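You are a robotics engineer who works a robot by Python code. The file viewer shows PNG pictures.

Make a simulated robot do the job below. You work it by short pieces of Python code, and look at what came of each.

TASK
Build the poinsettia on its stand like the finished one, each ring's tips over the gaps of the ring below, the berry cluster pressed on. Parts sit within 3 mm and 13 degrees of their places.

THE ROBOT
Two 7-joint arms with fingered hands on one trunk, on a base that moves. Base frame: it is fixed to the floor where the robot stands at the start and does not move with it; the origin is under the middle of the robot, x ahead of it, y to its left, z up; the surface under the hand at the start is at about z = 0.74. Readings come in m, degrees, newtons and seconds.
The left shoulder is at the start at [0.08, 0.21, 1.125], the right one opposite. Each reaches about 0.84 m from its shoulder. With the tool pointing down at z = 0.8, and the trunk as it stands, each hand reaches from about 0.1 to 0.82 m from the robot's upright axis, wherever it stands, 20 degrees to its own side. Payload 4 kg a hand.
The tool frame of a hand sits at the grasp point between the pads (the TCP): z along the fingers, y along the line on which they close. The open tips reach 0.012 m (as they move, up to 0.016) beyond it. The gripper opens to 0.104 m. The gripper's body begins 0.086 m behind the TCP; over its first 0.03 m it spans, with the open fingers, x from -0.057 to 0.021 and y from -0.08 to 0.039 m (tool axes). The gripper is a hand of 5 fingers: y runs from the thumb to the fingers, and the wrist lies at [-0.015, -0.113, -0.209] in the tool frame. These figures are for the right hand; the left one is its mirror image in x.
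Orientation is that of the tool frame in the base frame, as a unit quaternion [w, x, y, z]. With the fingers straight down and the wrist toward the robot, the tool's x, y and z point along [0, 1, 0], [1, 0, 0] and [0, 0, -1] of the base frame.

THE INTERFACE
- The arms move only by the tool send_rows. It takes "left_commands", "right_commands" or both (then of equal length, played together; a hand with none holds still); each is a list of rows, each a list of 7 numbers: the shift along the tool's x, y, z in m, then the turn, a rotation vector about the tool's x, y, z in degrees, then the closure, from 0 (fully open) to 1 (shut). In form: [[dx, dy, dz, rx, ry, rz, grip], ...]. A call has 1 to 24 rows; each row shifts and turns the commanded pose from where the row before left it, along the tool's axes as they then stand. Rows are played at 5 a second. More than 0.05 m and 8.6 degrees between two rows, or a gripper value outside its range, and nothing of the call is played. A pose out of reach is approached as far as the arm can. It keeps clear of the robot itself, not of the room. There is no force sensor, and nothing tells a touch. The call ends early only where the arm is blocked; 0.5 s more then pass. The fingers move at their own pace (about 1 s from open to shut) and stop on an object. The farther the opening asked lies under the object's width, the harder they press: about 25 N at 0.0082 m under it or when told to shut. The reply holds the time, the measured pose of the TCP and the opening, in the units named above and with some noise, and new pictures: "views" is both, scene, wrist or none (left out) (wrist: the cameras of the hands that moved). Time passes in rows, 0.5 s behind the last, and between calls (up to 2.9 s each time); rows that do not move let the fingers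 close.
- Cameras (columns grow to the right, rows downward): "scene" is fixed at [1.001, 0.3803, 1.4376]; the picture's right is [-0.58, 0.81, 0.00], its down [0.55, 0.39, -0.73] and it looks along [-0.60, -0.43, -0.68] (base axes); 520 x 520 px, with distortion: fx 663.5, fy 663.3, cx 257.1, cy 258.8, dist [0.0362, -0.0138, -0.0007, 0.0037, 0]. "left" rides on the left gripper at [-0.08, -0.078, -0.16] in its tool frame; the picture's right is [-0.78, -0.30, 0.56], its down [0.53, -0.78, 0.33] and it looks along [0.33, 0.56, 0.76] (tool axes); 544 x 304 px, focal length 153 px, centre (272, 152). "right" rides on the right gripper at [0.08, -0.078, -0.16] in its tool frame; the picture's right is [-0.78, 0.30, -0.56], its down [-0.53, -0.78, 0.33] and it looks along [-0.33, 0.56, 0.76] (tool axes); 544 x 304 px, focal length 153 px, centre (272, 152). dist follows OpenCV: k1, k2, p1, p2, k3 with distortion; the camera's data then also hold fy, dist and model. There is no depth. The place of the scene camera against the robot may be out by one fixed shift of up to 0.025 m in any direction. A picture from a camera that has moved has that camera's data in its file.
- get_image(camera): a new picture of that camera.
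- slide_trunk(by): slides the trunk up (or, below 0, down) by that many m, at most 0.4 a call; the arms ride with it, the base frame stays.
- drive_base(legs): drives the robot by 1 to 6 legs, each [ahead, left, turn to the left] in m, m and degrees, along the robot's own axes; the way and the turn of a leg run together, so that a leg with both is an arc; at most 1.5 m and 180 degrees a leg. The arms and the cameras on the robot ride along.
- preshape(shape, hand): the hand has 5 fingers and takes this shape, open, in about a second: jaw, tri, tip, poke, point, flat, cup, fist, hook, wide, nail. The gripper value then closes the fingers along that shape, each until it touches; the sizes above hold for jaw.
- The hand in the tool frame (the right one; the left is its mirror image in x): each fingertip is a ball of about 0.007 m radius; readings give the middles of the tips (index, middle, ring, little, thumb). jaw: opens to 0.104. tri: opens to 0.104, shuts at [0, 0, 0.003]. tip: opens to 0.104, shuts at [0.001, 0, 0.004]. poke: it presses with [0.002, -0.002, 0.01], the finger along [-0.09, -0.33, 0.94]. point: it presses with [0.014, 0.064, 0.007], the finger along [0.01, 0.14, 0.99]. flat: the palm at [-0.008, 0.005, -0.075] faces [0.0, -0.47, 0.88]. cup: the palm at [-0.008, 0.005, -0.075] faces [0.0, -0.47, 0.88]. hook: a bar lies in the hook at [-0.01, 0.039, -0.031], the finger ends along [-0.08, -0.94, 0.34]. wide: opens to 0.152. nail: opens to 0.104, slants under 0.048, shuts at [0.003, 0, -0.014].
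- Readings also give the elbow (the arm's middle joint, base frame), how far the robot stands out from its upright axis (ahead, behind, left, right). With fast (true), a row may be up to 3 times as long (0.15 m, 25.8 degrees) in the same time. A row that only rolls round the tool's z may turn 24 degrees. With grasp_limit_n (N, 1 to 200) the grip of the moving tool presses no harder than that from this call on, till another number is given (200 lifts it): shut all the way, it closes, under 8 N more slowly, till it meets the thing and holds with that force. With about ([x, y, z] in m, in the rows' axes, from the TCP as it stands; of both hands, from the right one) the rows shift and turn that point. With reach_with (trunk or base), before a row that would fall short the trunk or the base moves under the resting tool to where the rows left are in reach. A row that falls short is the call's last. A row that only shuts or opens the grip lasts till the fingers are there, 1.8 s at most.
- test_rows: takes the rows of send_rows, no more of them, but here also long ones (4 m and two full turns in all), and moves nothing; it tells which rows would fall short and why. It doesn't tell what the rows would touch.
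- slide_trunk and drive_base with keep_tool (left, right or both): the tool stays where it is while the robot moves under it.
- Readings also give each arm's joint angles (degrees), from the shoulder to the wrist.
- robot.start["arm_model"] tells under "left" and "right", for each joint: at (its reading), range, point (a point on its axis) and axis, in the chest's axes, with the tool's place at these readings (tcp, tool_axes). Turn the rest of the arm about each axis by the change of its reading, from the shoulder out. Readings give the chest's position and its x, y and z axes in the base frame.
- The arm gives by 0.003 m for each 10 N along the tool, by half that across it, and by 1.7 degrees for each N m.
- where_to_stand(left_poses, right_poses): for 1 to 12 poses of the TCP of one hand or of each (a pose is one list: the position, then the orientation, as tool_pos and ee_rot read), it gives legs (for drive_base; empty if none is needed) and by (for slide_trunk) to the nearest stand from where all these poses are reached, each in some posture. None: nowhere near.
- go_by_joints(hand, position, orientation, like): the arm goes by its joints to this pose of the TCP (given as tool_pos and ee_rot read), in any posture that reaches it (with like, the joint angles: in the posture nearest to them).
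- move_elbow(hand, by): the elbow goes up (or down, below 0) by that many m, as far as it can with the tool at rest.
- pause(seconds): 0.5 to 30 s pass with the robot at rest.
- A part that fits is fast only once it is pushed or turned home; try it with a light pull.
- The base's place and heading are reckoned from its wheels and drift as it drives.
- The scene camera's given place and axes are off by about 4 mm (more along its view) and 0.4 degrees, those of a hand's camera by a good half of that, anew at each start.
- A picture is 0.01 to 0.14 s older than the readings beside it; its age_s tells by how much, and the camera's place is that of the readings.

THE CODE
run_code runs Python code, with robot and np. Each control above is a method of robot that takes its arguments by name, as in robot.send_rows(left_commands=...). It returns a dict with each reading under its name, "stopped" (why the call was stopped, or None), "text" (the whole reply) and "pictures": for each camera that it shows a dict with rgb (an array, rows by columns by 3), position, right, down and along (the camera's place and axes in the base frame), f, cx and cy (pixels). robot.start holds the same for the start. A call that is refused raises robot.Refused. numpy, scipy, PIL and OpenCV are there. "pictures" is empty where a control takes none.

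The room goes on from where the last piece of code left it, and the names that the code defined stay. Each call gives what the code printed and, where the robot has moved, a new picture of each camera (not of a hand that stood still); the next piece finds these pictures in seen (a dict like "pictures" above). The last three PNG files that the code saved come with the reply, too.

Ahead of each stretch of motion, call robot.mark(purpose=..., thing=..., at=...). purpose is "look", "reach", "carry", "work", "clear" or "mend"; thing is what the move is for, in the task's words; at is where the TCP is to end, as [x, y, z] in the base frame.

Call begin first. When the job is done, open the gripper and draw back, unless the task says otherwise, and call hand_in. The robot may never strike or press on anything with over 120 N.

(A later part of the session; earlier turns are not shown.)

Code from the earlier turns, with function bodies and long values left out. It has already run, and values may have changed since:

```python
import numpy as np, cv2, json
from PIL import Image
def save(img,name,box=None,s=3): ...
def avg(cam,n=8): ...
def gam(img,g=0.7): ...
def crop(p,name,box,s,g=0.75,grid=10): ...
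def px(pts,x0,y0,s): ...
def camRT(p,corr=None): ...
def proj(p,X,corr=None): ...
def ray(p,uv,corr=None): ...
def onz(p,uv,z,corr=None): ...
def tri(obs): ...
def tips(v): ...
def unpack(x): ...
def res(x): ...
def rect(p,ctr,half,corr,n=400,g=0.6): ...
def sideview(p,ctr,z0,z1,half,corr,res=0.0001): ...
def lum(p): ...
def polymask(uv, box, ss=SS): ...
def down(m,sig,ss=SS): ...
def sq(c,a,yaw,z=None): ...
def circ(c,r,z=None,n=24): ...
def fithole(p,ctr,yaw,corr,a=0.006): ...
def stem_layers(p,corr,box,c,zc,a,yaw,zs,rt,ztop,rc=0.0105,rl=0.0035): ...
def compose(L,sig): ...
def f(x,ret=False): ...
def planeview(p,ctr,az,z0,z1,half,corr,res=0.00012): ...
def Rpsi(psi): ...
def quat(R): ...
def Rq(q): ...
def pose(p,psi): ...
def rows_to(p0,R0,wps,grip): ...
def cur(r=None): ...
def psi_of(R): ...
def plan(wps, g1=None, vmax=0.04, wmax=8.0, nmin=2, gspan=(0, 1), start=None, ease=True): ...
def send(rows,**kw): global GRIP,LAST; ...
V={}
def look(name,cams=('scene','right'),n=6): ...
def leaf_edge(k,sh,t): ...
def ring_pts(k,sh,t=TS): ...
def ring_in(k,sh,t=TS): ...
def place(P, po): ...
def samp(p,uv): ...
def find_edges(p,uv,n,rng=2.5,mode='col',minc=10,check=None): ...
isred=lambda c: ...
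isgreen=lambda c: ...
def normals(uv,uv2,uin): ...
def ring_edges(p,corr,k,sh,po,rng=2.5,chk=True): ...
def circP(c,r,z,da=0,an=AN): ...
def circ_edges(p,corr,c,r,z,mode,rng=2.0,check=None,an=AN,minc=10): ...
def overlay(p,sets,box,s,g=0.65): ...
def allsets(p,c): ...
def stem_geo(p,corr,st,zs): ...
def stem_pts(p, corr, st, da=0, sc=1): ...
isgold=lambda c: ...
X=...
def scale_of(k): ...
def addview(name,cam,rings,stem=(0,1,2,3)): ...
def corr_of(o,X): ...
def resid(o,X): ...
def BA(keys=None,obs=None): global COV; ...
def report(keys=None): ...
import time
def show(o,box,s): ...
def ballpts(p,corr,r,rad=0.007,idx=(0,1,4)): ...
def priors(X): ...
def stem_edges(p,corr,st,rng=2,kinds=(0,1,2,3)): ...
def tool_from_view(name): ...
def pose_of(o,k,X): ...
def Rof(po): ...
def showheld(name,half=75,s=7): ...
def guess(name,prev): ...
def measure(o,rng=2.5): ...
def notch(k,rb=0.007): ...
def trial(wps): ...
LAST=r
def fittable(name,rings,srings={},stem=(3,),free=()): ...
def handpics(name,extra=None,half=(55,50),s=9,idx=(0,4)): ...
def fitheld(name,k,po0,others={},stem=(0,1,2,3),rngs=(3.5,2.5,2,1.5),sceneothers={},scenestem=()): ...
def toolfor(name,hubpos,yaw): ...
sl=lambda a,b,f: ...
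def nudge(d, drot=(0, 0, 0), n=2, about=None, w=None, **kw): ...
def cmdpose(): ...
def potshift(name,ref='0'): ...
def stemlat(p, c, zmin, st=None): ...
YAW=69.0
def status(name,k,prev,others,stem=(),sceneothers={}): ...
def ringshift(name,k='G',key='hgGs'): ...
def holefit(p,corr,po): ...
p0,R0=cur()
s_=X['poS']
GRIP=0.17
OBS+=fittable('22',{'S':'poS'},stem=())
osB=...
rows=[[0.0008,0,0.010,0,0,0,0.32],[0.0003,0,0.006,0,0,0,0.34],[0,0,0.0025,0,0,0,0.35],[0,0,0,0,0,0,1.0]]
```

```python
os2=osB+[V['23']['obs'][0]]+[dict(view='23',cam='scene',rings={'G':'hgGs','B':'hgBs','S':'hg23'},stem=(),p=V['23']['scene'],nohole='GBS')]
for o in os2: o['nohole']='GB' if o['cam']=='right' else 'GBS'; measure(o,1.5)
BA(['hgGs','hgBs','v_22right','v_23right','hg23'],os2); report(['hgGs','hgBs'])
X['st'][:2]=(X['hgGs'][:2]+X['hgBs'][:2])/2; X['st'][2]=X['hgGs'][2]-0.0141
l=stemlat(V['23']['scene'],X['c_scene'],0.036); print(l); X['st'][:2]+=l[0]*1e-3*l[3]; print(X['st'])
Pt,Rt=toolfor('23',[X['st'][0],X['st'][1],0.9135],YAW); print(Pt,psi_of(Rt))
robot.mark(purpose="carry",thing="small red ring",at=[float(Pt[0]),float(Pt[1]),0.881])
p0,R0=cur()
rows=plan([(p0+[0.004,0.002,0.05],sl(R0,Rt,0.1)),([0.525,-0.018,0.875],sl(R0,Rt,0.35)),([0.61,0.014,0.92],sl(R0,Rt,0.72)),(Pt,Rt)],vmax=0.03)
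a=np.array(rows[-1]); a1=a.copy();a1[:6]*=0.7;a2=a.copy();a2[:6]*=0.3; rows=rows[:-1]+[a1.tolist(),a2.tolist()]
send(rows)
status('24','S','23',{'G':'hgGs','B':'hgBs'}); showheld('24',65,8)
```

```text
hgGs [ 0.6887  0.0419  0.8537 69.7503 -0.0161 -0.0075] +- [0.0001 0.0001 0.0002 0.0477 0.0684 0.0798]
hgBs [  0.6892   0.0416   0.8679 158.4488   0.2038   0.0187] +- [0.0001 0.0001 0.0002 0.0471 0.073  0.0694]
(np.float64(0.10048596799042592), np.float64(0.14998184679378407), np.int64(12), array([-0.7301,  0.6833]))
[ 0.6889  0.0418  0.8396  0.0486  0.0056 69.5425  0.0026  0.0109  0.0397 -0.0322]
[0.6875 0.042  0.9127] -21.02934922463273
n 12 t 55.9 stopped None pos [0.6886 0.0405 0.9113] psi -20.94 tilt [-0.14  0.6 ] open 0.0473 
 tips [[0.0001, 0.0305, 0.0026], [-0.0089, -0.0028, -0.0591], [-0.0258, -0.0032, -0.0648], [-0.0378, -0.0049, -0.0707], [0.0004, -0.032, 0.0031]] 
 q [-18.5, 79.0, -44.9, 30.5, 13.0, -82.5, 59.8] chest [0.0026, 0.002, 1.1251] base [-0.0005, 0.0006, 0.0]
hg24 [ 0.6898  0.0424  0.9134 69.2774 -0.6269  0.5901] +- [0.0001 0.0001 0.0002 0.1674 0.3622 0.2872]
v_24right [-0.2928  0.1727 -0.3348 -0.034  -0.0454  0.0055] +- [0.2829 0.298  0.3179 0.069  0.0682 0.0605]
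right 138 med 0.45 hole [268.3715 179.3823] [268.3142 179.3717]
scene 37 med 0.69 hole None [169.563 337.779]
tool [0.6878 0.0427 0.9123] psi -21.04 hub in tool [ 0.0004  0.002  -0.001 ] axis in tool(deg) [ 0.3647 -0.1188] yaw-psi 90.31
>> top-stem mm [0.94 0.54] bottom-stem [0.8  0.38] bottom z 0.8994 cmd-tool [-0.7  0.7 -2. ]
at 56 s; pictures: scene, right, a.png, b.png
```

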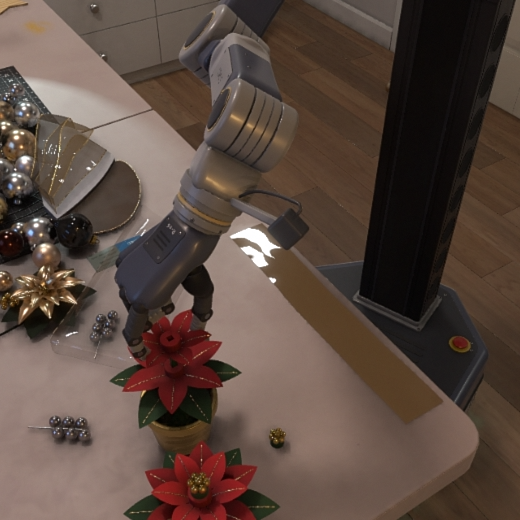

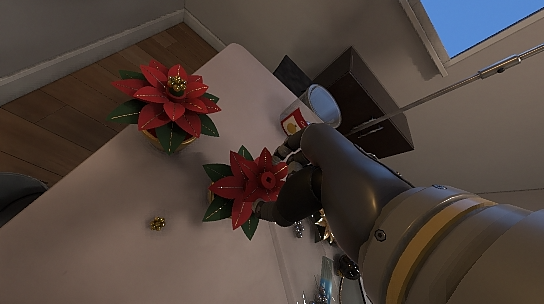

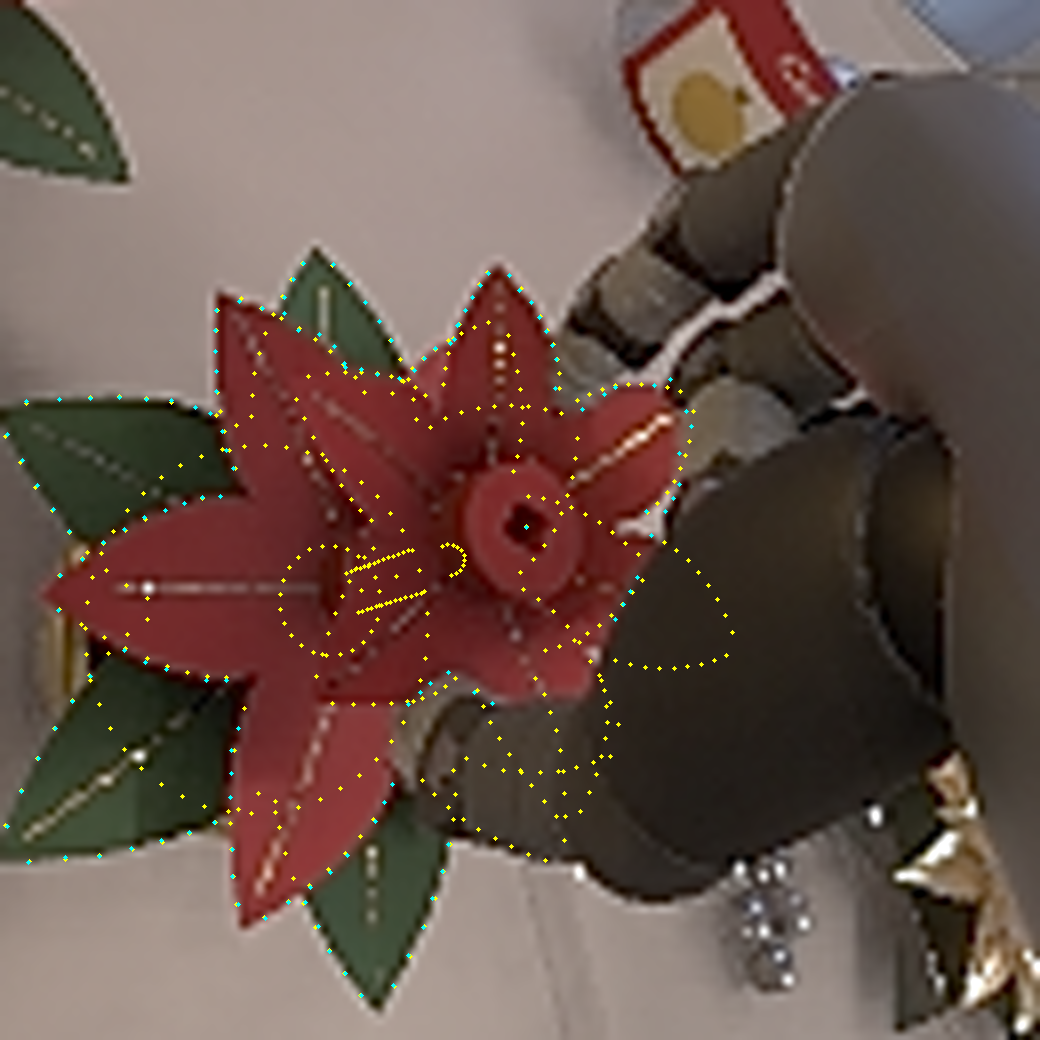

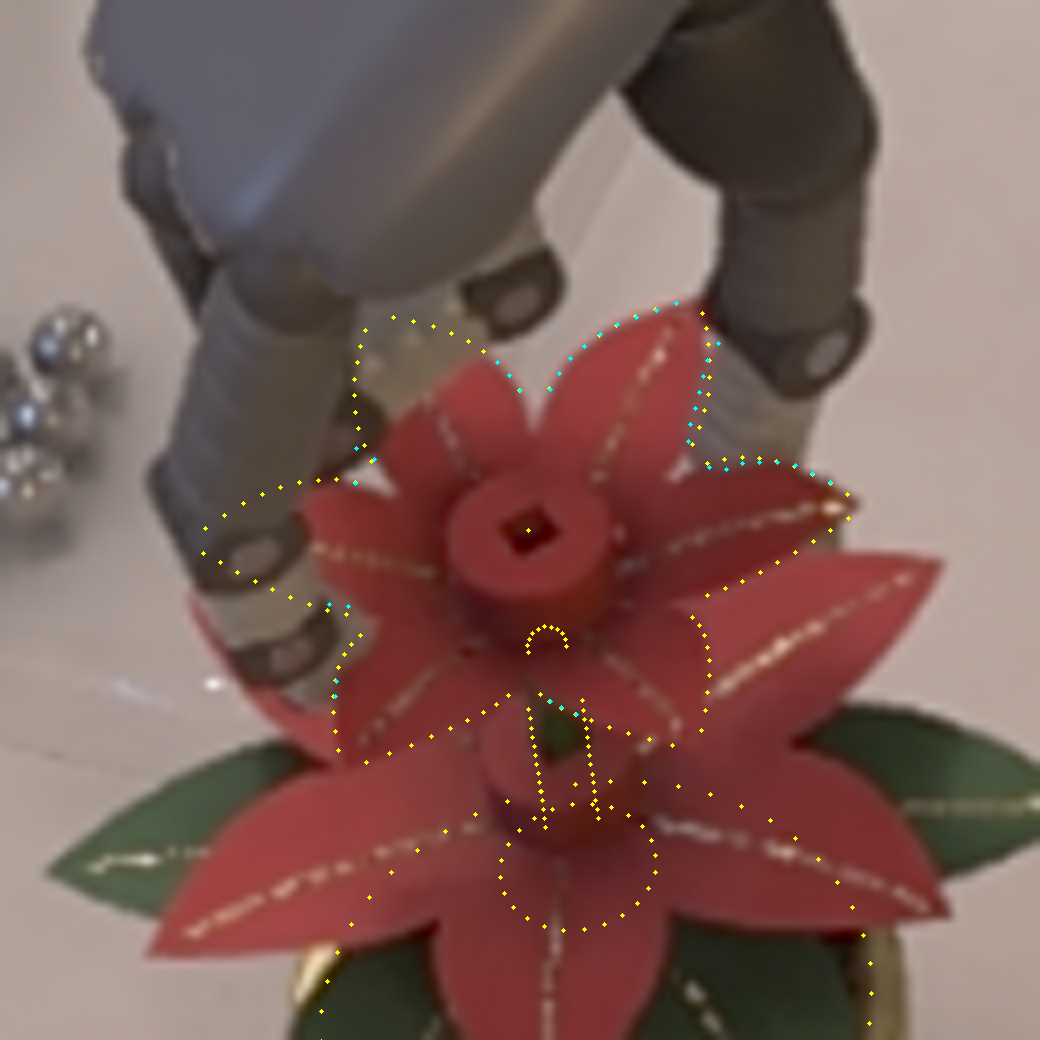

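```python
def fitheld(name,k,po0,others={},stem=(0,1,2,3),rngs=(3.5,2.5,2,1.5),sceneothers={},scenestem=()):
    key='hg'+name; X[key]=np.array(po0,float); nh=''.join(others)
    os_=[dict(view=name,cam='right',rings={k:key,**others},stem=stem,p=V[name]['right'],nohole=nh),dict(view=name,cam='scene',rings={k:key,**sceneothers},stem=scenestem,p=V[name]['scene'],nohole=nh)]
    X['v_'+name+'right']=np.zeros(6)
    for rng in rngs:
        for o in os_: measure(o,rng)
        BA([key,'v_'+name+'right'],os_)
    V[name]['obs']=os_
    report([key,'v_'+name+'right'])
    for o in os_: print(o['cam'],len(resid(o,X)),'med',np.median(abs(resid(o,X))).round(2),'hole',o['H'].get(k),proj(o['p'],X[key][:3],corr_of(o,X))[0])
    P_,R_=tool_from_view(name); h=R_.T@(X[key][:3]-P_); ax=R_.T@Rof(X[key])[:,2]
    print('tool',P_,'psi %.2f'%psi_of(R_),'hub in tool',h,'axis in tool(deg)',np.degrees(ax[:2]),'yaw-psi %.2f'%(X[key][3]-psi_of(R_)))
    V[name]['hub']=h; V[name]['Rrel']=R_.T@Rof(X[key])
    return os_
send(nudge([0.0003,-0.0006,-0.0055],w=[1,1,0.5]))
status('25','S','24',{'G':'hgGs','B':'hgBs'})
```

```text
n 3 t 56.8 stopped None pos [0.6882 0.0421 0.9073] psi -20.94 tilt [-0.36  0.73] open 0.0473 
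 tips [[0.0001, 0.0305, 0.0026], [-0.0089, -0.0028, -0.0591], [-0.0258, -0.0032, -0.0648], [-0.0378, -0.0049, -0.0707], [0.0004, -0.032, 0.0031]] 
 q [-18.4, 78.2, -45.0, 31.0, 12.7, -82.2, 60.2] chest [0.0026, 0.002, 1.1251] base [-0.0005, 0.0006, 0.0]
hg25 [ 0.6884  0.0428  0.9064 68.9093 -0.7599  1.455 ] +- [0.0001 0.0001 0.0002 0.1862 0.3892 0.3221]
v_25right [-2.079  -0.2141 -0.3897 -0.0302 -0.1459  0.0392] +- [0.2776 0.2915 0.3086 0.0693 0.0688 0.0599]
right 143 med 0.51 hole [268.4054 179.3894] [268.312  179.3035]
scene 36 med 0.73 hole [171.5009 341.4725] [171.411 341.44 ]
tool [0.6864 0.0429 0.9049] psi -21.07 hub in tool [ 0.0006  0.0019 -0.0014] axis in tool(deg) [0.8697 0.5816] yaw-psi 89.98
>> top-stem mm [-0.5   1.01] bottom-stem [-0.86  0.83] bottom z 0.8924 cmd-tool [ 1.2 -0.2 -0.5]
at 57 s; pictures: scene, right
```

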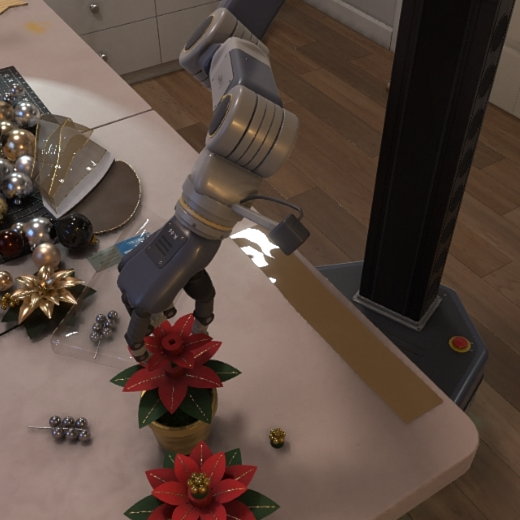

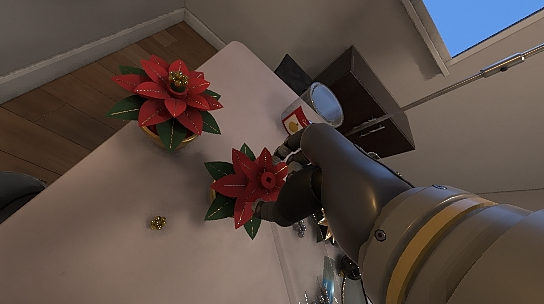

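```python
rows=nudge([0.0006,-0.0007,-0.001],drot=(0.4,-0.6,0),about=V['25']['hub']+[0,0,0.014],n=1)+nudge([0,0,-0.0085],w=[1,1,0.8])
send(rows)
status('26','S','25',{'G':'hgGs','B':'hgBs'}); print(ringshift('26'),ringshift('25'),ringshift('23'))
```

```text
n 4 t 57.9 stopped None pos [0.6869 0.0427 0.8963] psi -20.94 tilt [ 0.32 -0.06] open 0.047 
 tips [[0.0001, 0.0305, 0.0026], [-0.0089, -0.0028, -0.0591], [-0.0258, -0.0032, -0.0648], [-0.0378, -0.0049, -0.0707], [0.0004, -0.032, 0.0031]] 
 q [-17.8, 76.5, -45.2, 32.5, 12.2, -81.2, 61.2] chest [0.0026, 0.002, 1.1251] base [-0.0005, 0.0006, 0.0]
hg26 [ 0.6891  0.0421  0.8971 69.383  -1.7223 -0.2236] +- [0.0001 0.0001 0.0002 0.2102 0.472  0.3741]
v_26right [-1.0848  0.3838 -0.9635 -0.0209 -0.0891 -0.038 ] +- [0.2723 0.2821 0.2998 0.0696 0.0695 0.0602]
right 132 med 0.45 hole [268.5332 179.3517] [268.4992 179.3372]
scene 32 med 1.38 hole [171.4745 347.2485] [171.225  347.1252]
tool [0.6871 0.0424 0.8956] psi -21.09 hub in tool [ 0.0004  0.002  -0.0015] axis in tool(deg) [ 1.8958 -0.8788] yaw-psi 90.47
>> top-stem mm [0.17 0.24] bottom-stem [ 0.22 -0.18] bottom z 0.8831 cmd-tool [ 0.8 -0.2  0.1]
(array([ 0.0032, -0.0278]), 39) (array([ 0.0158, -0.0009]), 41) (array([0.0324, 0.0089]), 51)
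at 58 s; pictures: scene, right
```

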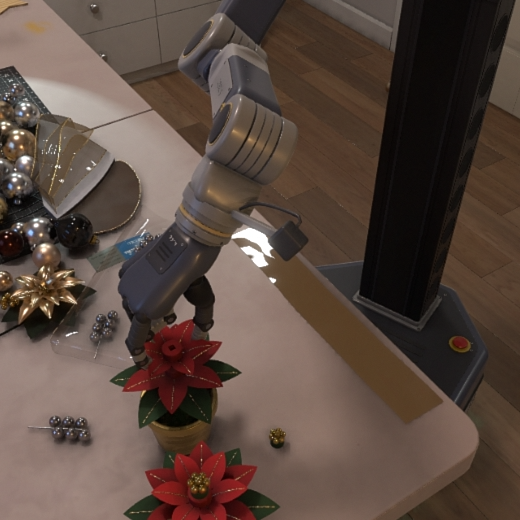

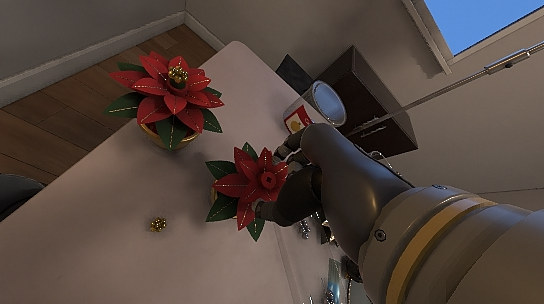

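```python
send(nudge([0.0001,-0.0001,-0.007],n=3))
status('27','S','24',{'G':'hgGs','B':'hgBs'}); print(ringshift('27')); showheld('27',60,8)
```

```text
n 3 t 58.8 stopped None pos [0.6887 0.0415 0.8901] psi -20.94 tilt [ 0.29 -0.22] open 0.0469 
 tips [[0.0001, 0.0305, 0.0026], [-0.0089, -0.0028, -0.0591], [-0.0258, -0.0032, -0.0648], [-0.0378, -0.0049, -0.0707], [0.0004, -0.032, 0.0031]] 
 q [-17.8, 76.0, -45.2, 32.1, 11.9, -80.4, 61.5] chest [0.0024, 0.0021, 1.1251] base [-0.0005, 0.0006, 0.0]
hg27 [ 0.6897  0.0419  0.8902 69.8262 -0.5351  0.3517] +- [0.0001 0.0002 0.0002 0.2405 0.6158 0.4524]
v_27right [-0.9269 -0.2424 -1.2188 -0.0069 -0.0759  0.026 ] +- [0.269  0.2747 0.3002 0.0697 0.07   0.0605]
right 122 med 0.43 hole [268.5516 179.4684] [268.4267 179.4667]
scene 23 med 1.16 hole [171.8583 351.3947] [171.3216 351.6047]
tool [0.6877 0.0426 0.8893] psi -20.98 hub in tool [ 0.0001  0.0021 -0.0009] axis in tool(deg) [1.015  0.1044] yaw-psi 90.81
>> top-stem mm [0.8  0.09] bottom-stem [ 0.71 -0.04] bottom z 0.8762 cmd-tool [ 0.3 -0.4 -0.6]
(array([ 0.0015, -0.0312]), 39)
at 59 s; pictures: scene, right, a.png, b.png
```

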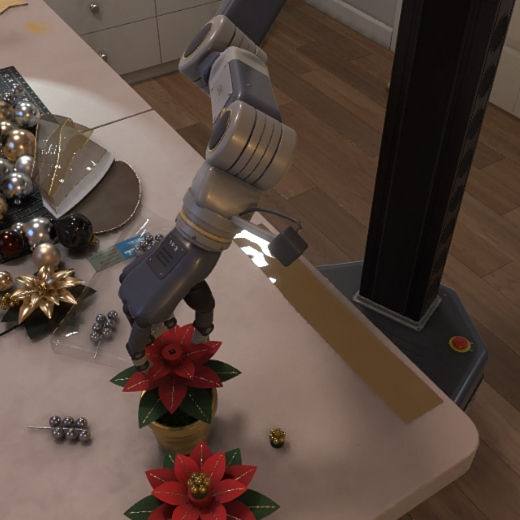

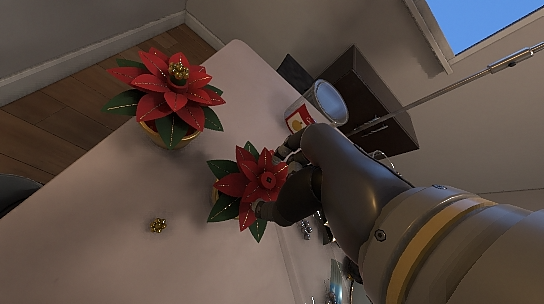

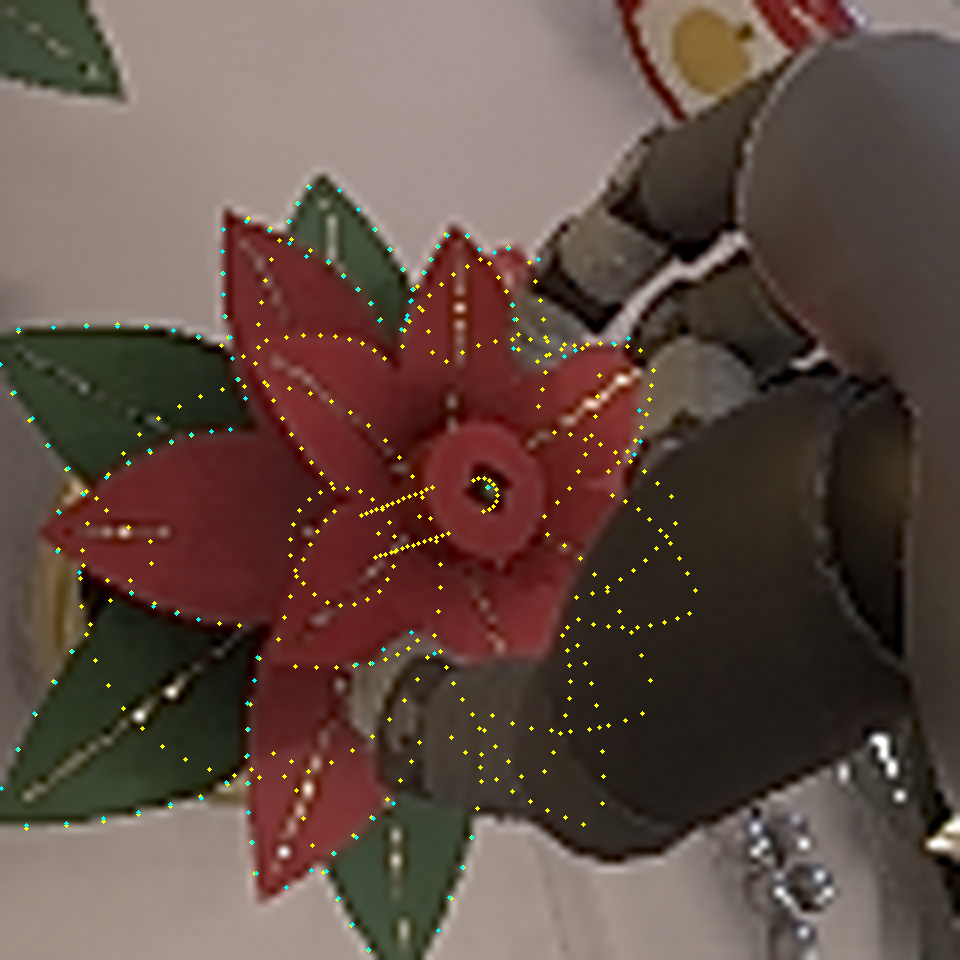

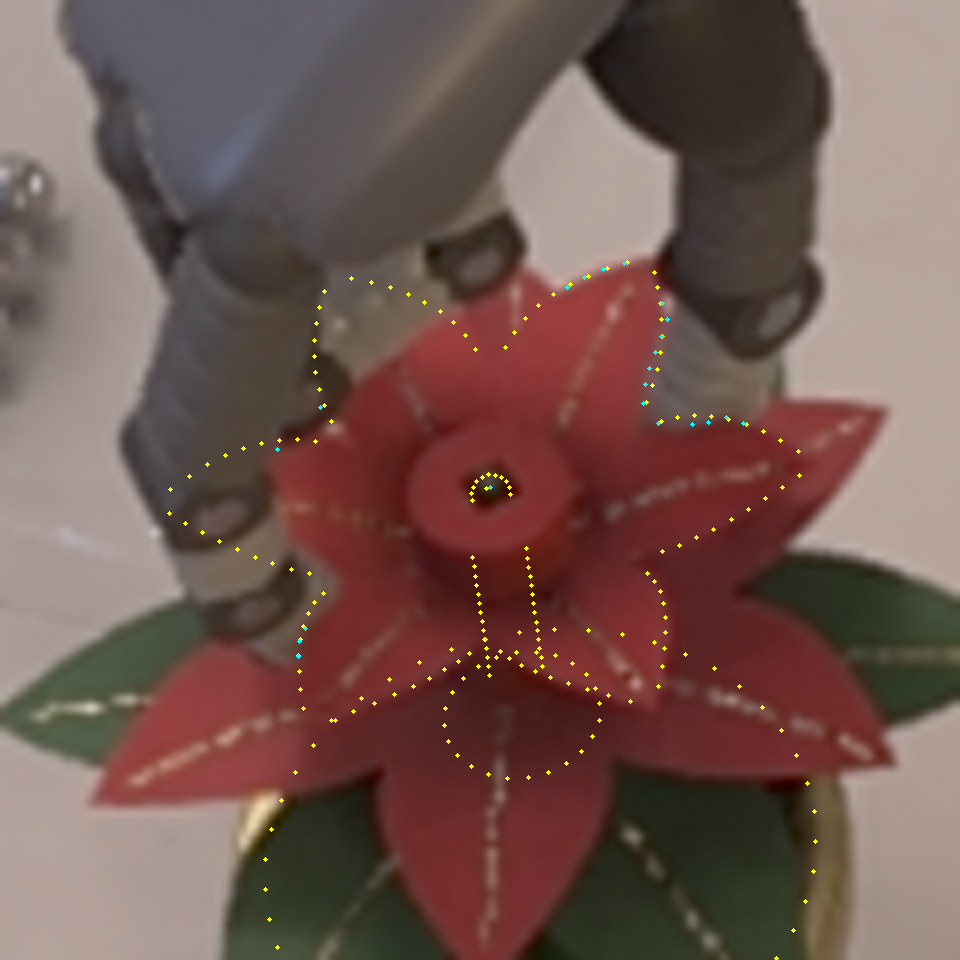

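```python
send(nudge([-0.0001,0,-0.0078],w=[1,1,0.6]))
status('28','S','24',{'G':'hgGs','B':'hgBs'}); print(ringshift('28'))
def cv_(name,cam): return X['c_'+cam]+(X['v_'+name+cam] if cam!='scene' else 0)
def goldctr(name,cam,guess3):
    p=V[name][cam]; u=proj(p,guess3,cv_(name,cam))[0]; return u
BE=np.array([0.6355,0.1455,0.739])
outs=[]
for nm,cam in [('22','scene'),('5','right'),('6','right'),('14','right'),('15','right'),('13','right'),('22','right'),('27','right')]:
    im,us,zs,az=sideview(V[nm][cam],BE,0.722,0.778,0.016,cv_(nm,cam)); g=gam(im*1.5,0.7).copy()
    for z in np.arange(0.73,0.775,0.01):
        Y=int(np.argmin(abs(zs-z))); cv2.putText(g,'%.2f'%z,(0,Y+3),0,0.4,(255,255,0),1); cv2.line(g,(35,Y),(45,Y),(255,255,0),1)
    for u in range(-15,16,5):
        Xx=int(np.argmin(abs(us-u*1e-3))); cv2.line(g,(Xx,0),(Xx,8 if u else 560),(0,255,255),1)
    t=camRT(V[nm][cam],cv_(nm,cam))[1]; el=np.degrees(np.arctan2(t[2]-0.75,np.linalg.norm(t[:2]-BE[:2])))
    cv2.putText(g,'%s az%.0f el%.0f'%(nm,az,el),(60,30),0,0.6,(255,255,255),1); outs.append(g)
Image.fromarray(np.vstack([np.hstack(outs[:4]),np.hstack(outs[4:])])).save('a.png')
```

```text
n 3 t 59.7 stopped None pos [0.6884 0.0415 0.8811] psi -20.94 tilt [ 0.32 -0.06] open 0.0466 
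 tips [[0.0001, 0.0305, 0.0026], [-0.0089, -0.0028, -0.0591], [-0.0258, -0.0032, -0.0648], [-0.0378, -0.0049, -0.0707], [0.0004, -0.032, 0.0031]] 
 q [-17.9, 75.1, -45.3, 32.0, 11.6, -79.7, 61.9] chest [0.0026, 0.002, 1.1251] base [-0.0005, 0.0006, 0.0]
hg28 [ 0.689   0.042   0.8816 69.6978 -2.2992 -0.088 ] +- [0.0001 0.0002 0.0002 0.2465 0.5327 0.4444]
v_28right [-0.6343 -1.0664 -0.0695  0.0245 -0.0379  0.0617] +- [0.2611 0.2665 0.2841 0.0698 0.0705 0.0593]
right 119 med 0.51 hole [268.7222 179.3849] [268.5114 179.4113]
scene 25 med 1.54 hole [172.7931 356.2024] [172.529  356.3221]
tool [0.6871 0.0426 0.8804] psi -21.05 hub in tool [ 0.0002  0.002  -0.0012] axis in tool(deg) [ 2.4142 -0.8892] yaw-psi 90.75
>> top-stem mm [0.13 0.21] bottom-stem [ 0.15 -0.35] bottom z 0.8676 cmd-tool [ 0.8 -0.4  0.3]
(array([ 0.0097, -0.0115]), 37)
at 60 s; pictures: scene, right, a.png
```

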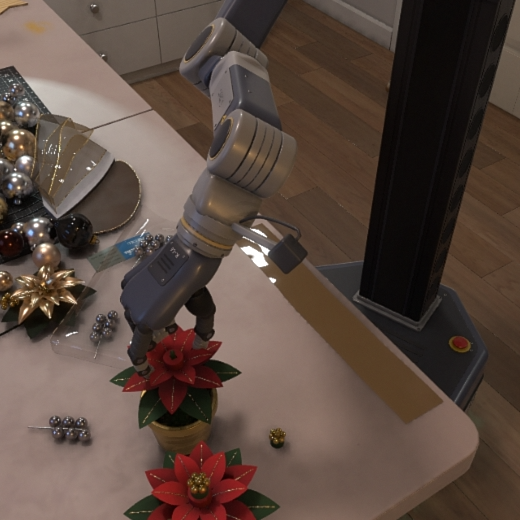

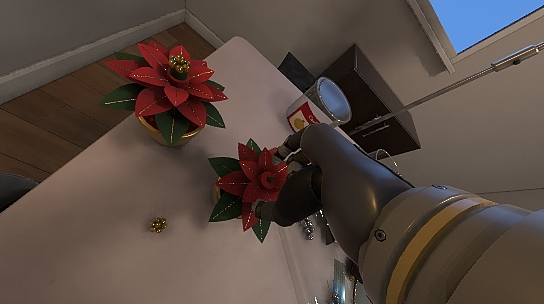

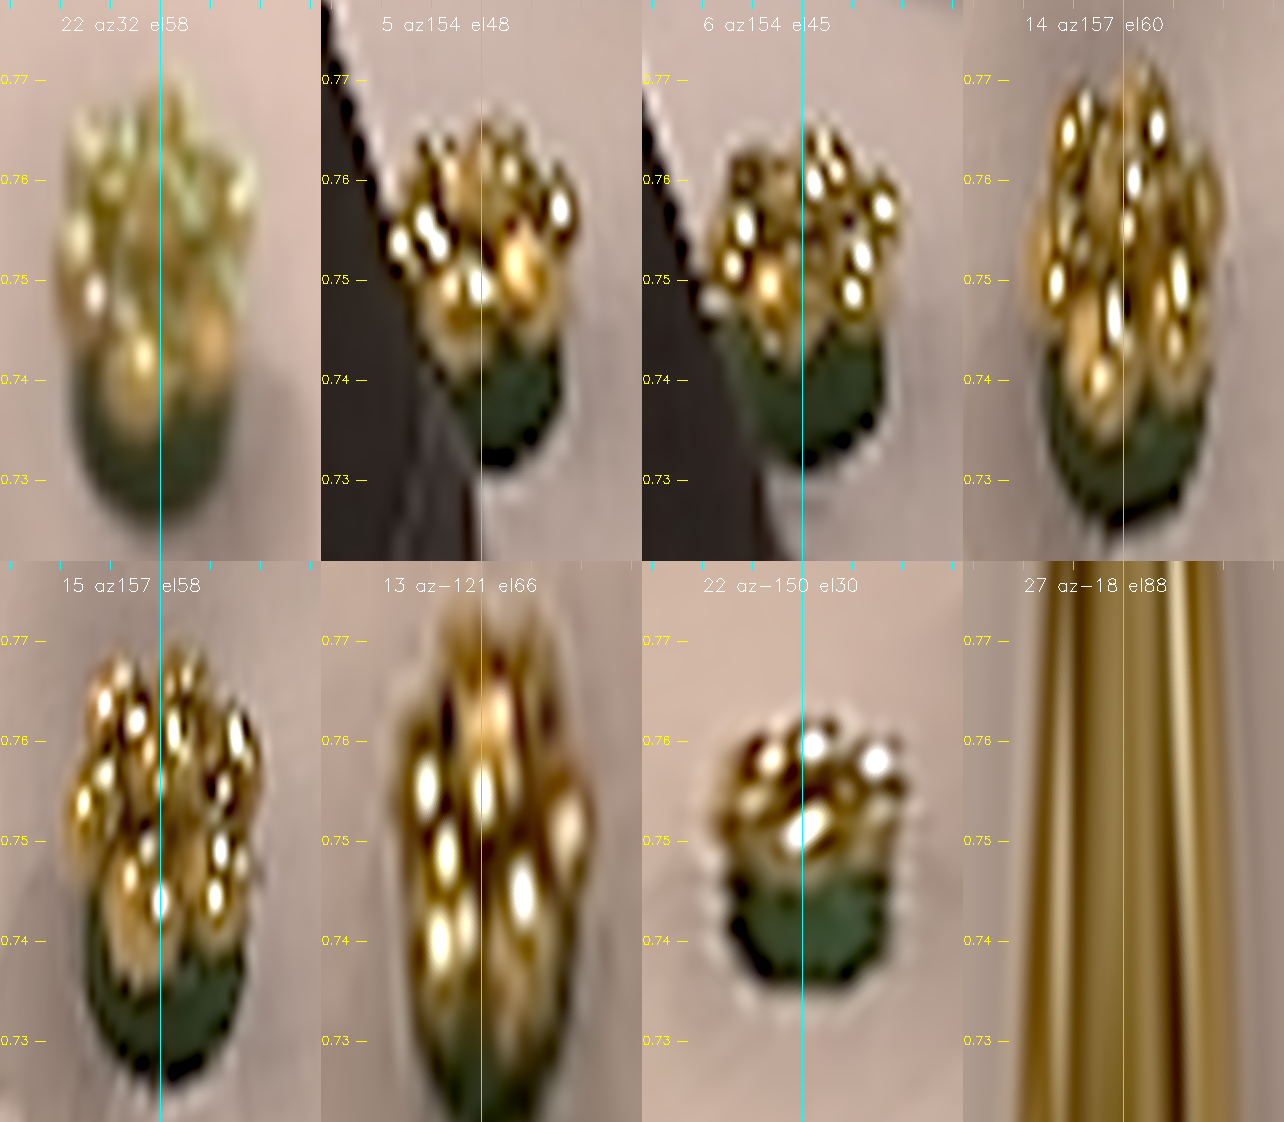

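```python
# berry model: sh=[r_base,h_base,r_ring,z_ring,r_ball,z_mid,r_mid]; pose = bottom centre, yaw, tilts
def berry_masks(p,c,po,sh,box,ss=4):
    Rc,t=camRT(p,c)
    base=polymask(proj(p,place(np.r_[circ([0,0,0],sh[0],0.0),circ([0,0,0],sh[0],sh[1])],po),c),box,ss)
    a=np.radians(60*np.arange(6)); C=place(np.r_[np.c_[sh[2]*np.cos(a),sh[2]*np.sin(a),np.full(6,sh[3])],[[0,0,sh[5]]]],po)
    g=np.zeros_like(base); an=np.arange(16)*np.pi/8
    for i,cc in enumerate(C):
        d=(cc-t)/np.linalg.norm(cc-t); e1=np.cross(d,[0.1,0.2,1.]);e1/=np.linalg.norm(e1);e2=np.cross(d,e1)
        g=np.maximum(g,polymask(proj(p,cc+1.013*(sh[4] if i<6 else sh[6])*(np.outer(np.cos(an),e1)+np.outer(np.sin(an),e2)),c),box,ss))
    return base*(1-g),g
def berry_obs(p,c,po,half=None):
    u=proj(p,place(np.array([[0,0,0.010]]),po),c)[0]; 
    if half is None:
        q=proj(p,place(np.r_[circ([0,0,0],0.011,0.0),circ([0,0,0],0.011,0.02)],po),c); lo=q.min(0)-2.5; hi=q.max(0)+3.5
    box=(int(lo[0]),int(lo[1]),int(hi[0]),int(hi[1])); I=p['f32'][box[1]:box[3],box[0]:box[2]]
    return dict(p=p,c=c,box=box,I=I)
def feats(I):
    s=I.sum(-1)+25
    return np.stack([(I[...,0]-I[...,1])/s*300,(I[...,1]-I[...,2])/s*300,np.minimum(I@np.array([.299,.587,.114]),110)*0.35],-1)
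def berry_res(o,po,sh,ret=False):
    b,g=berry_masks(o['p'],o['c'],po,sh,o['box']); b=down(b,0.5,4); g=down(g,0.5,4); bg=1-b-g
    yy,xx=np.mgrid[0:b.shape[0],0:b.shape[1]]; xx=xx/b.shape[1]-.5; yy=yy/b.shape[0]-.5
    A=np.stack([b,g,bg,bg*xx,bg*yy],-1).reshape(-1,5); F=feats(o['I']).reshape(-1,3); w=o.get('w',np.ones(b.shape)).ravel()[:,None]
    k=np.linalg.lstsq(np.r_[A*w,0.01*np.eye(5)],np.r_[F*w,np.zeros((5,3))],rcond=None)[0]; r=(A@k-F)*w
    if ret: return b,g
    return r.ravel()
BSH=np.array([.008,.012,.0066,.0145,.0033,.0165,.0035]); BPO=np.array([0.6358,0.1452,0.7392,20,0,0])
BO=[berry_obs(V[n][cam],cv_(n,cam),BPO) for n,cam in [('0','scene'),('22','scene'),('1','right'),('14','right'),('15','right'),('13','right'),('22','right'),('23','right'),('27','right'),('20','right'),('28','right')]]
def f(z):
    po=BPO.copy(); po[:3]+=z[:3]*1e-3; po[3]=z[3]*10; sh=BSH.copy(); sh[[0,2,3,4]]+=z[4:8]*1e-3; sh[5]=sh[3]+0.002; sh[1]=sh[3]-0.002
    f.po,f.sh=po,sh
    return np.concatenate([berry_res(o,po,sh) for o in BO])
def gn(f,z,it=8,eps=0.03,fs=8):
    for i in range(it):
        r=f(z); w=1/np.sqrt(1+(r/fs)**2); J=np.stack([(f(z+eps*e)-r)/eps for e in np.eye(len(z))],1)*w[:,None]
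        dz=-np.linalg.solve(J.T@J+1e-1*np.eye(len(z)),J.T@(r*w)); z=z+np.clip(1.5*dz,-1,1)
        if np.abs(dz).max()<0.01: break
    r=f(z); return z,np.sum(np.log1p((r/fs)**2))
t0=time.time()
z,cst=gn(f,np.r_[0,0,0,1.5,0,0,0,0.]); print(f.po,f.sh,cst,time.time()-t0)
BPO,BSH=f.po.copy(),f.sh.copy()
print([(y,round(sum(np.sum(np.log1p((berry_res(o,np.r_[BPO[:3],y,0,0],BSH)/8)**2)) for o in BO))) for y in range(0,60,6)])
def bshow(o,po,sh,size=300):
    b,g=berry_masks(o['p'],o['c'],po,sh,o['box'],12); im=cv2.resize(gam(o['I']*1.4,0.7),None,fx=12,fy=12,interpolation=cv2.INTER_CUBIC)
    for m,col in((b,(0,255,255)),(g,(255,0,255))):
        cs,_=cv2.findContours((m>0.5).astype(np.uint8),cv2.RETR_LIST,cv2.CHAIN_APPROX_NONE); cv2.drawContours(im,cs,-1,col,1)
    return cv2.resize(im,(size,size),interpolation=cv2.INTER_AREA)
ims=[bshow(o,BPO,BSH) for o in BO]; ims.append(ims[-1]*0)
Image.fromarray(np.vstack([np.hstack(ims[i:i+4]) for i in (0,4,8)])).save('a.png')
```

```text
[ 0.6363  0.1451  0.7395 20.903   0.      0.    ] [0.0081 0.0116 0.0067 0.0136 0.0035 0.0156 0.0035] 7015.206118842154 15.196833372116089
[(0, 8180), (6, 7865), (12, 7441), (18, 7075), (24, 7083), (30, 7450), (36, 7859), (42, 8177), (48, 8355), (54, 8343)]
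at 60 s; pictures: a.png
```

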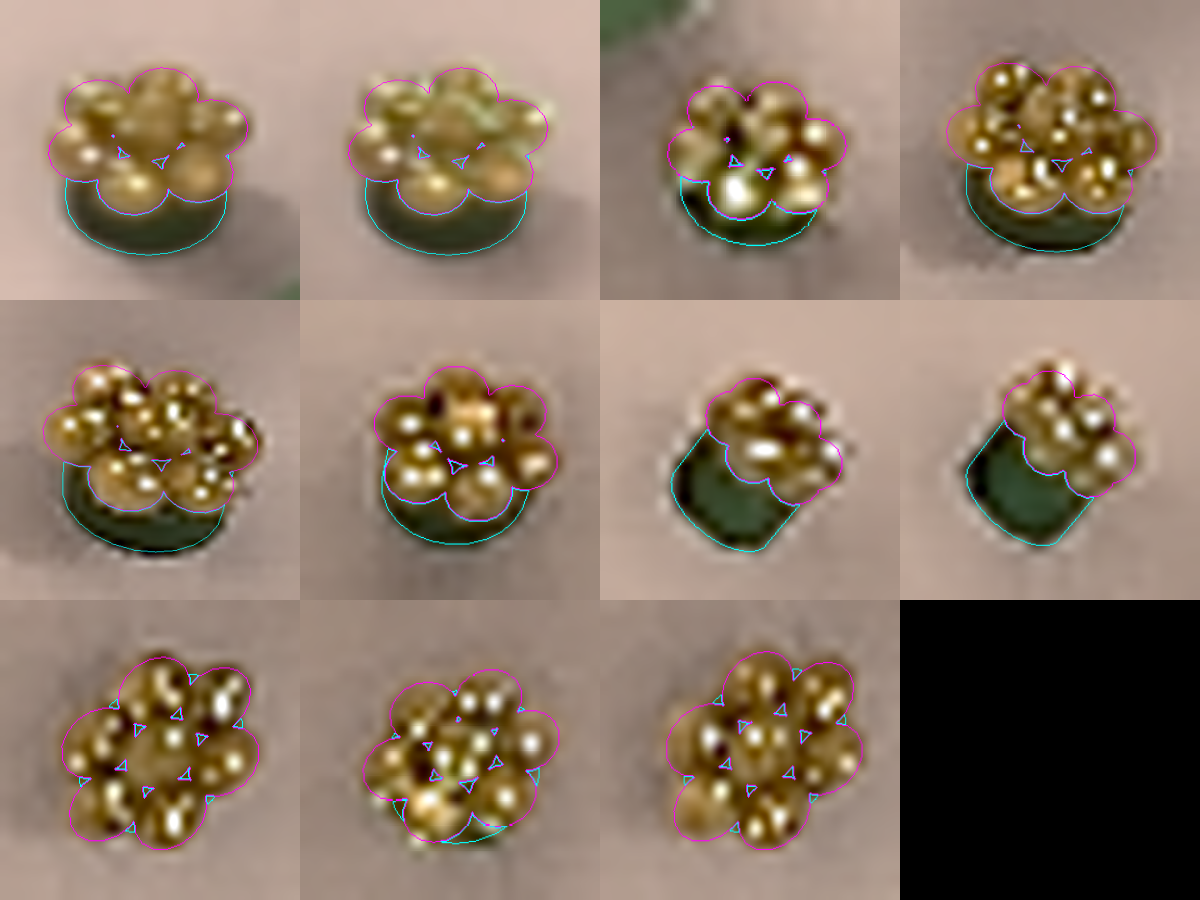

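```python
MPO=np.array([0.7915,0.1628,0.882,8,0,0])
MO=[berry_obs(V[n][cam],cv_(n,cam),MPO) for n,cam in [('0','scene'),('22','scene'),('24','right'),('27','right'),('19','right'),('21','right'),('9','right'),('12','right')]]
def fitberry(obs,po0,free=(0,1,2,3),it=8):
    sc=np.array([1e-3,1e-3,1e-3,10,5,5]); free=list(free)
    def f(z):
        po=np.array(po0,float); po[free]+=z*sc[free]; f.po=po
        return np.concatenate([berry_res(o,po,BSH) for o in obs])
    z,c=gn(f,np.zeros(len(free)),it); return f.po,c
MPO,c=fitberry(MO,MPO); print(MPO,c)
ims=[bshow(o,MPO,BSH) for o in MO]
Image.fromarray(np.vstack([np.hstack(ims[i:i+4]) for i in (0,4)])).save('a.png')
X['hgMG']=np.array([0.7915,0.1628,0.8537,8.1,0,0]); X['hgMB']=np.array([0.7915,0.1628,0.8679,38.1,0,0]); X['hgMS']=np.array([0.7915,0.1628,0.882,8.1,0,0])
osM=[dict(view=n,cam=cam,rings={'G':'hgMG','B':'hgMB'},stem=(),p=V[n][cam],nohole='GBS') for n,cam in [('0','scene'),('24','right'),('27','right'),('19','right'),('9','right')]]
for rng in (2.5,1.5):
    for o in osM: measure(o,rng)
    BA(['hgMG','hgMB'],osM)
report(['hgMG','hgMB'])
def curL(r=None):
    r=r or LAST; return np.array(r['left_tool_pos'],float),Rq(r['left_ee_rot'])
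def trialL(wps):
    p0,R0=curL(); r=robot.test_rows(left_commands=rows_to(p0,R0,[(np.array(p),Rpsi(a)) for p,a in wps],0.5)); return r['text'].split('left fingertips')[0]
for a,b2 in [(-9,-21),(-9,-81),(-39,-51)]:
    print(a,b2,trialL([([.62,.17,.87],a),([.636,.145,.75],a),([.63,.145,.9],a),([.689,.042,.915],b2),([.689,.042,.885],b2)]))
print(trial([([.688,.042,.925],-21),([.58,-.13,.9],25)]))
```

```text
[0.7926 0.163  0.8835 8.988  0.     0.    ] 18590.910333822103
hgMG [ 0.7928  0.1632  0.8539  8.083   0.1912 -0.4297] +- [0.0001 0.0001 0.0001 0.0532 0.1039 0.1415]
hgMB [ 0.7927  0.1631  0.8683 38.0777  0.2427 -0.4616] +- [0.     0.     0.0001 0.0447 0.0911 0.1075]
-9 -21 left hand would fall short: row 4, 5 (row 4: the arm would meet the other arm; short by 0.078 m and 8.0 degrees; the last pose is in reach with the trunk moved by 0.2 m; with reach_with the robot looks for a place from which the rows are in reach)

-9 -81 left hand would fall short: row 4, 5 (row 4: joint 4 at its end (1 is at the shoulder); short by 0.005 m and 3.0 degrees; no clear posture reaches the last pose from here; it does with the base 0.071 m ahead and -0.071 to the left; it does with the tool turned by [2.0, -15.0, 0.0] degrees about the base axes; with reach_with the robot looks for a place from which the rows are in reach)

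-39 -51 every row is in reach

every row is in reach
at 60 s; pictures: scene, a.png
```

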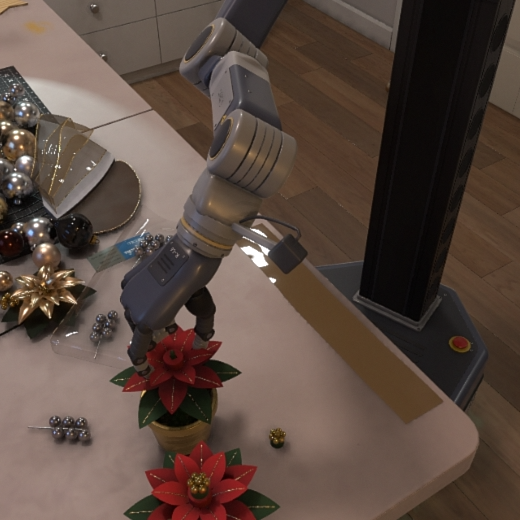

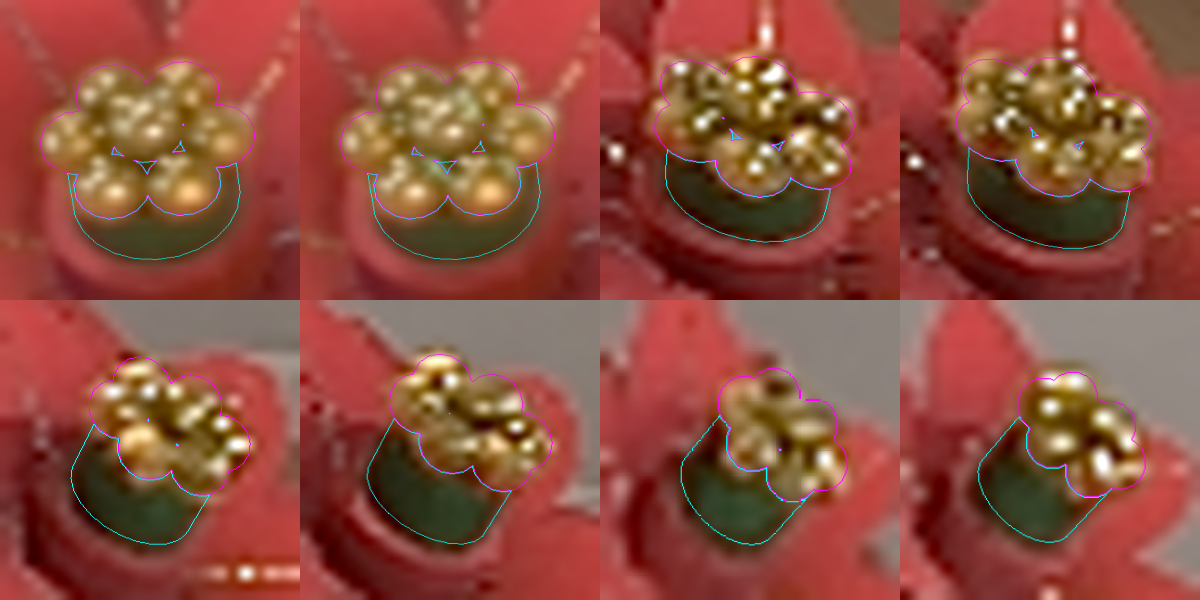

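```python
print('jar top',tri([(V['0']['right'],(265,92),cv_('0','right')),(V['24']['right'],(325,104),cv_('24','right')),(V['22']['right'],(421,127),cv_('22','right'))]))
print(trial([([.688,.042,.925],-21),([.70,-.06,.925],15),([.71,-.14,.885],45)]))
p0,R0=cur()
robot.mark(purpose="clear",thing="small red ring",at=[0.71,-0.14,0.885])
GRIP=0.36; rows=[[0,0,0,0,0,0,GRIP]]+nudge([0,0,0.042],w=[0.5,1,1.2])
send(rows)
robot.mark(purpose="reach",thing="berry cluster",at=[0.636,0.145,0.751])
r=robot.preshape(shape="tri",hand="left"); LAST=r; print(r['left_fingertips'],r['left_opening'],r['left_tool_pos'])
look('29')
X['hgSs']=np.array([0.6889,0.0418,0.882,69.5,0,0])
crop(V['29']['scene'],'a.png',(105,290,250,440),7,g=0.65)
crop(V['29']['right'],'b.png',(185,125,315,255),8,g=0.6)
```

```text
jar top [ 0.9383 -0.1705  0.8647]
every row is in reach

n 4 t 61.8 stopped None pos [0.6865 0.0416 0.9242] psi -20.94 tilt [ 0.35 -0.31] open 0.067 
 tips [[0.0, 0.0399, 0.0045], [-0.0092, -0.0036, -0.0469], [-0.025, -0.0071, -0.0563], [-0.0369, -0.0093, -0.0613], [0.0001, -0.0411, 0.0029]] 
 q [-18.0, 79.1, -43.9, 32.8, 12.2, -83.8, 59.8] chest [0.0025, 0.0021, 1.1251] base [-0.0005, 0.0006, 0.0]
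[[-0.0092, 0.0581, 0.0024], [0.0085, 0.0588, 0.0045], [0.0253, -0.0073, -0.0521], [0.0363, -0.0091, -0.0562], [-0.0002, -0.0592, 0.0024]] 0.1018 [0.4628, 0.3341, 1.0762]
at 63 s; pictures: scene, right, a.png, b.png
```

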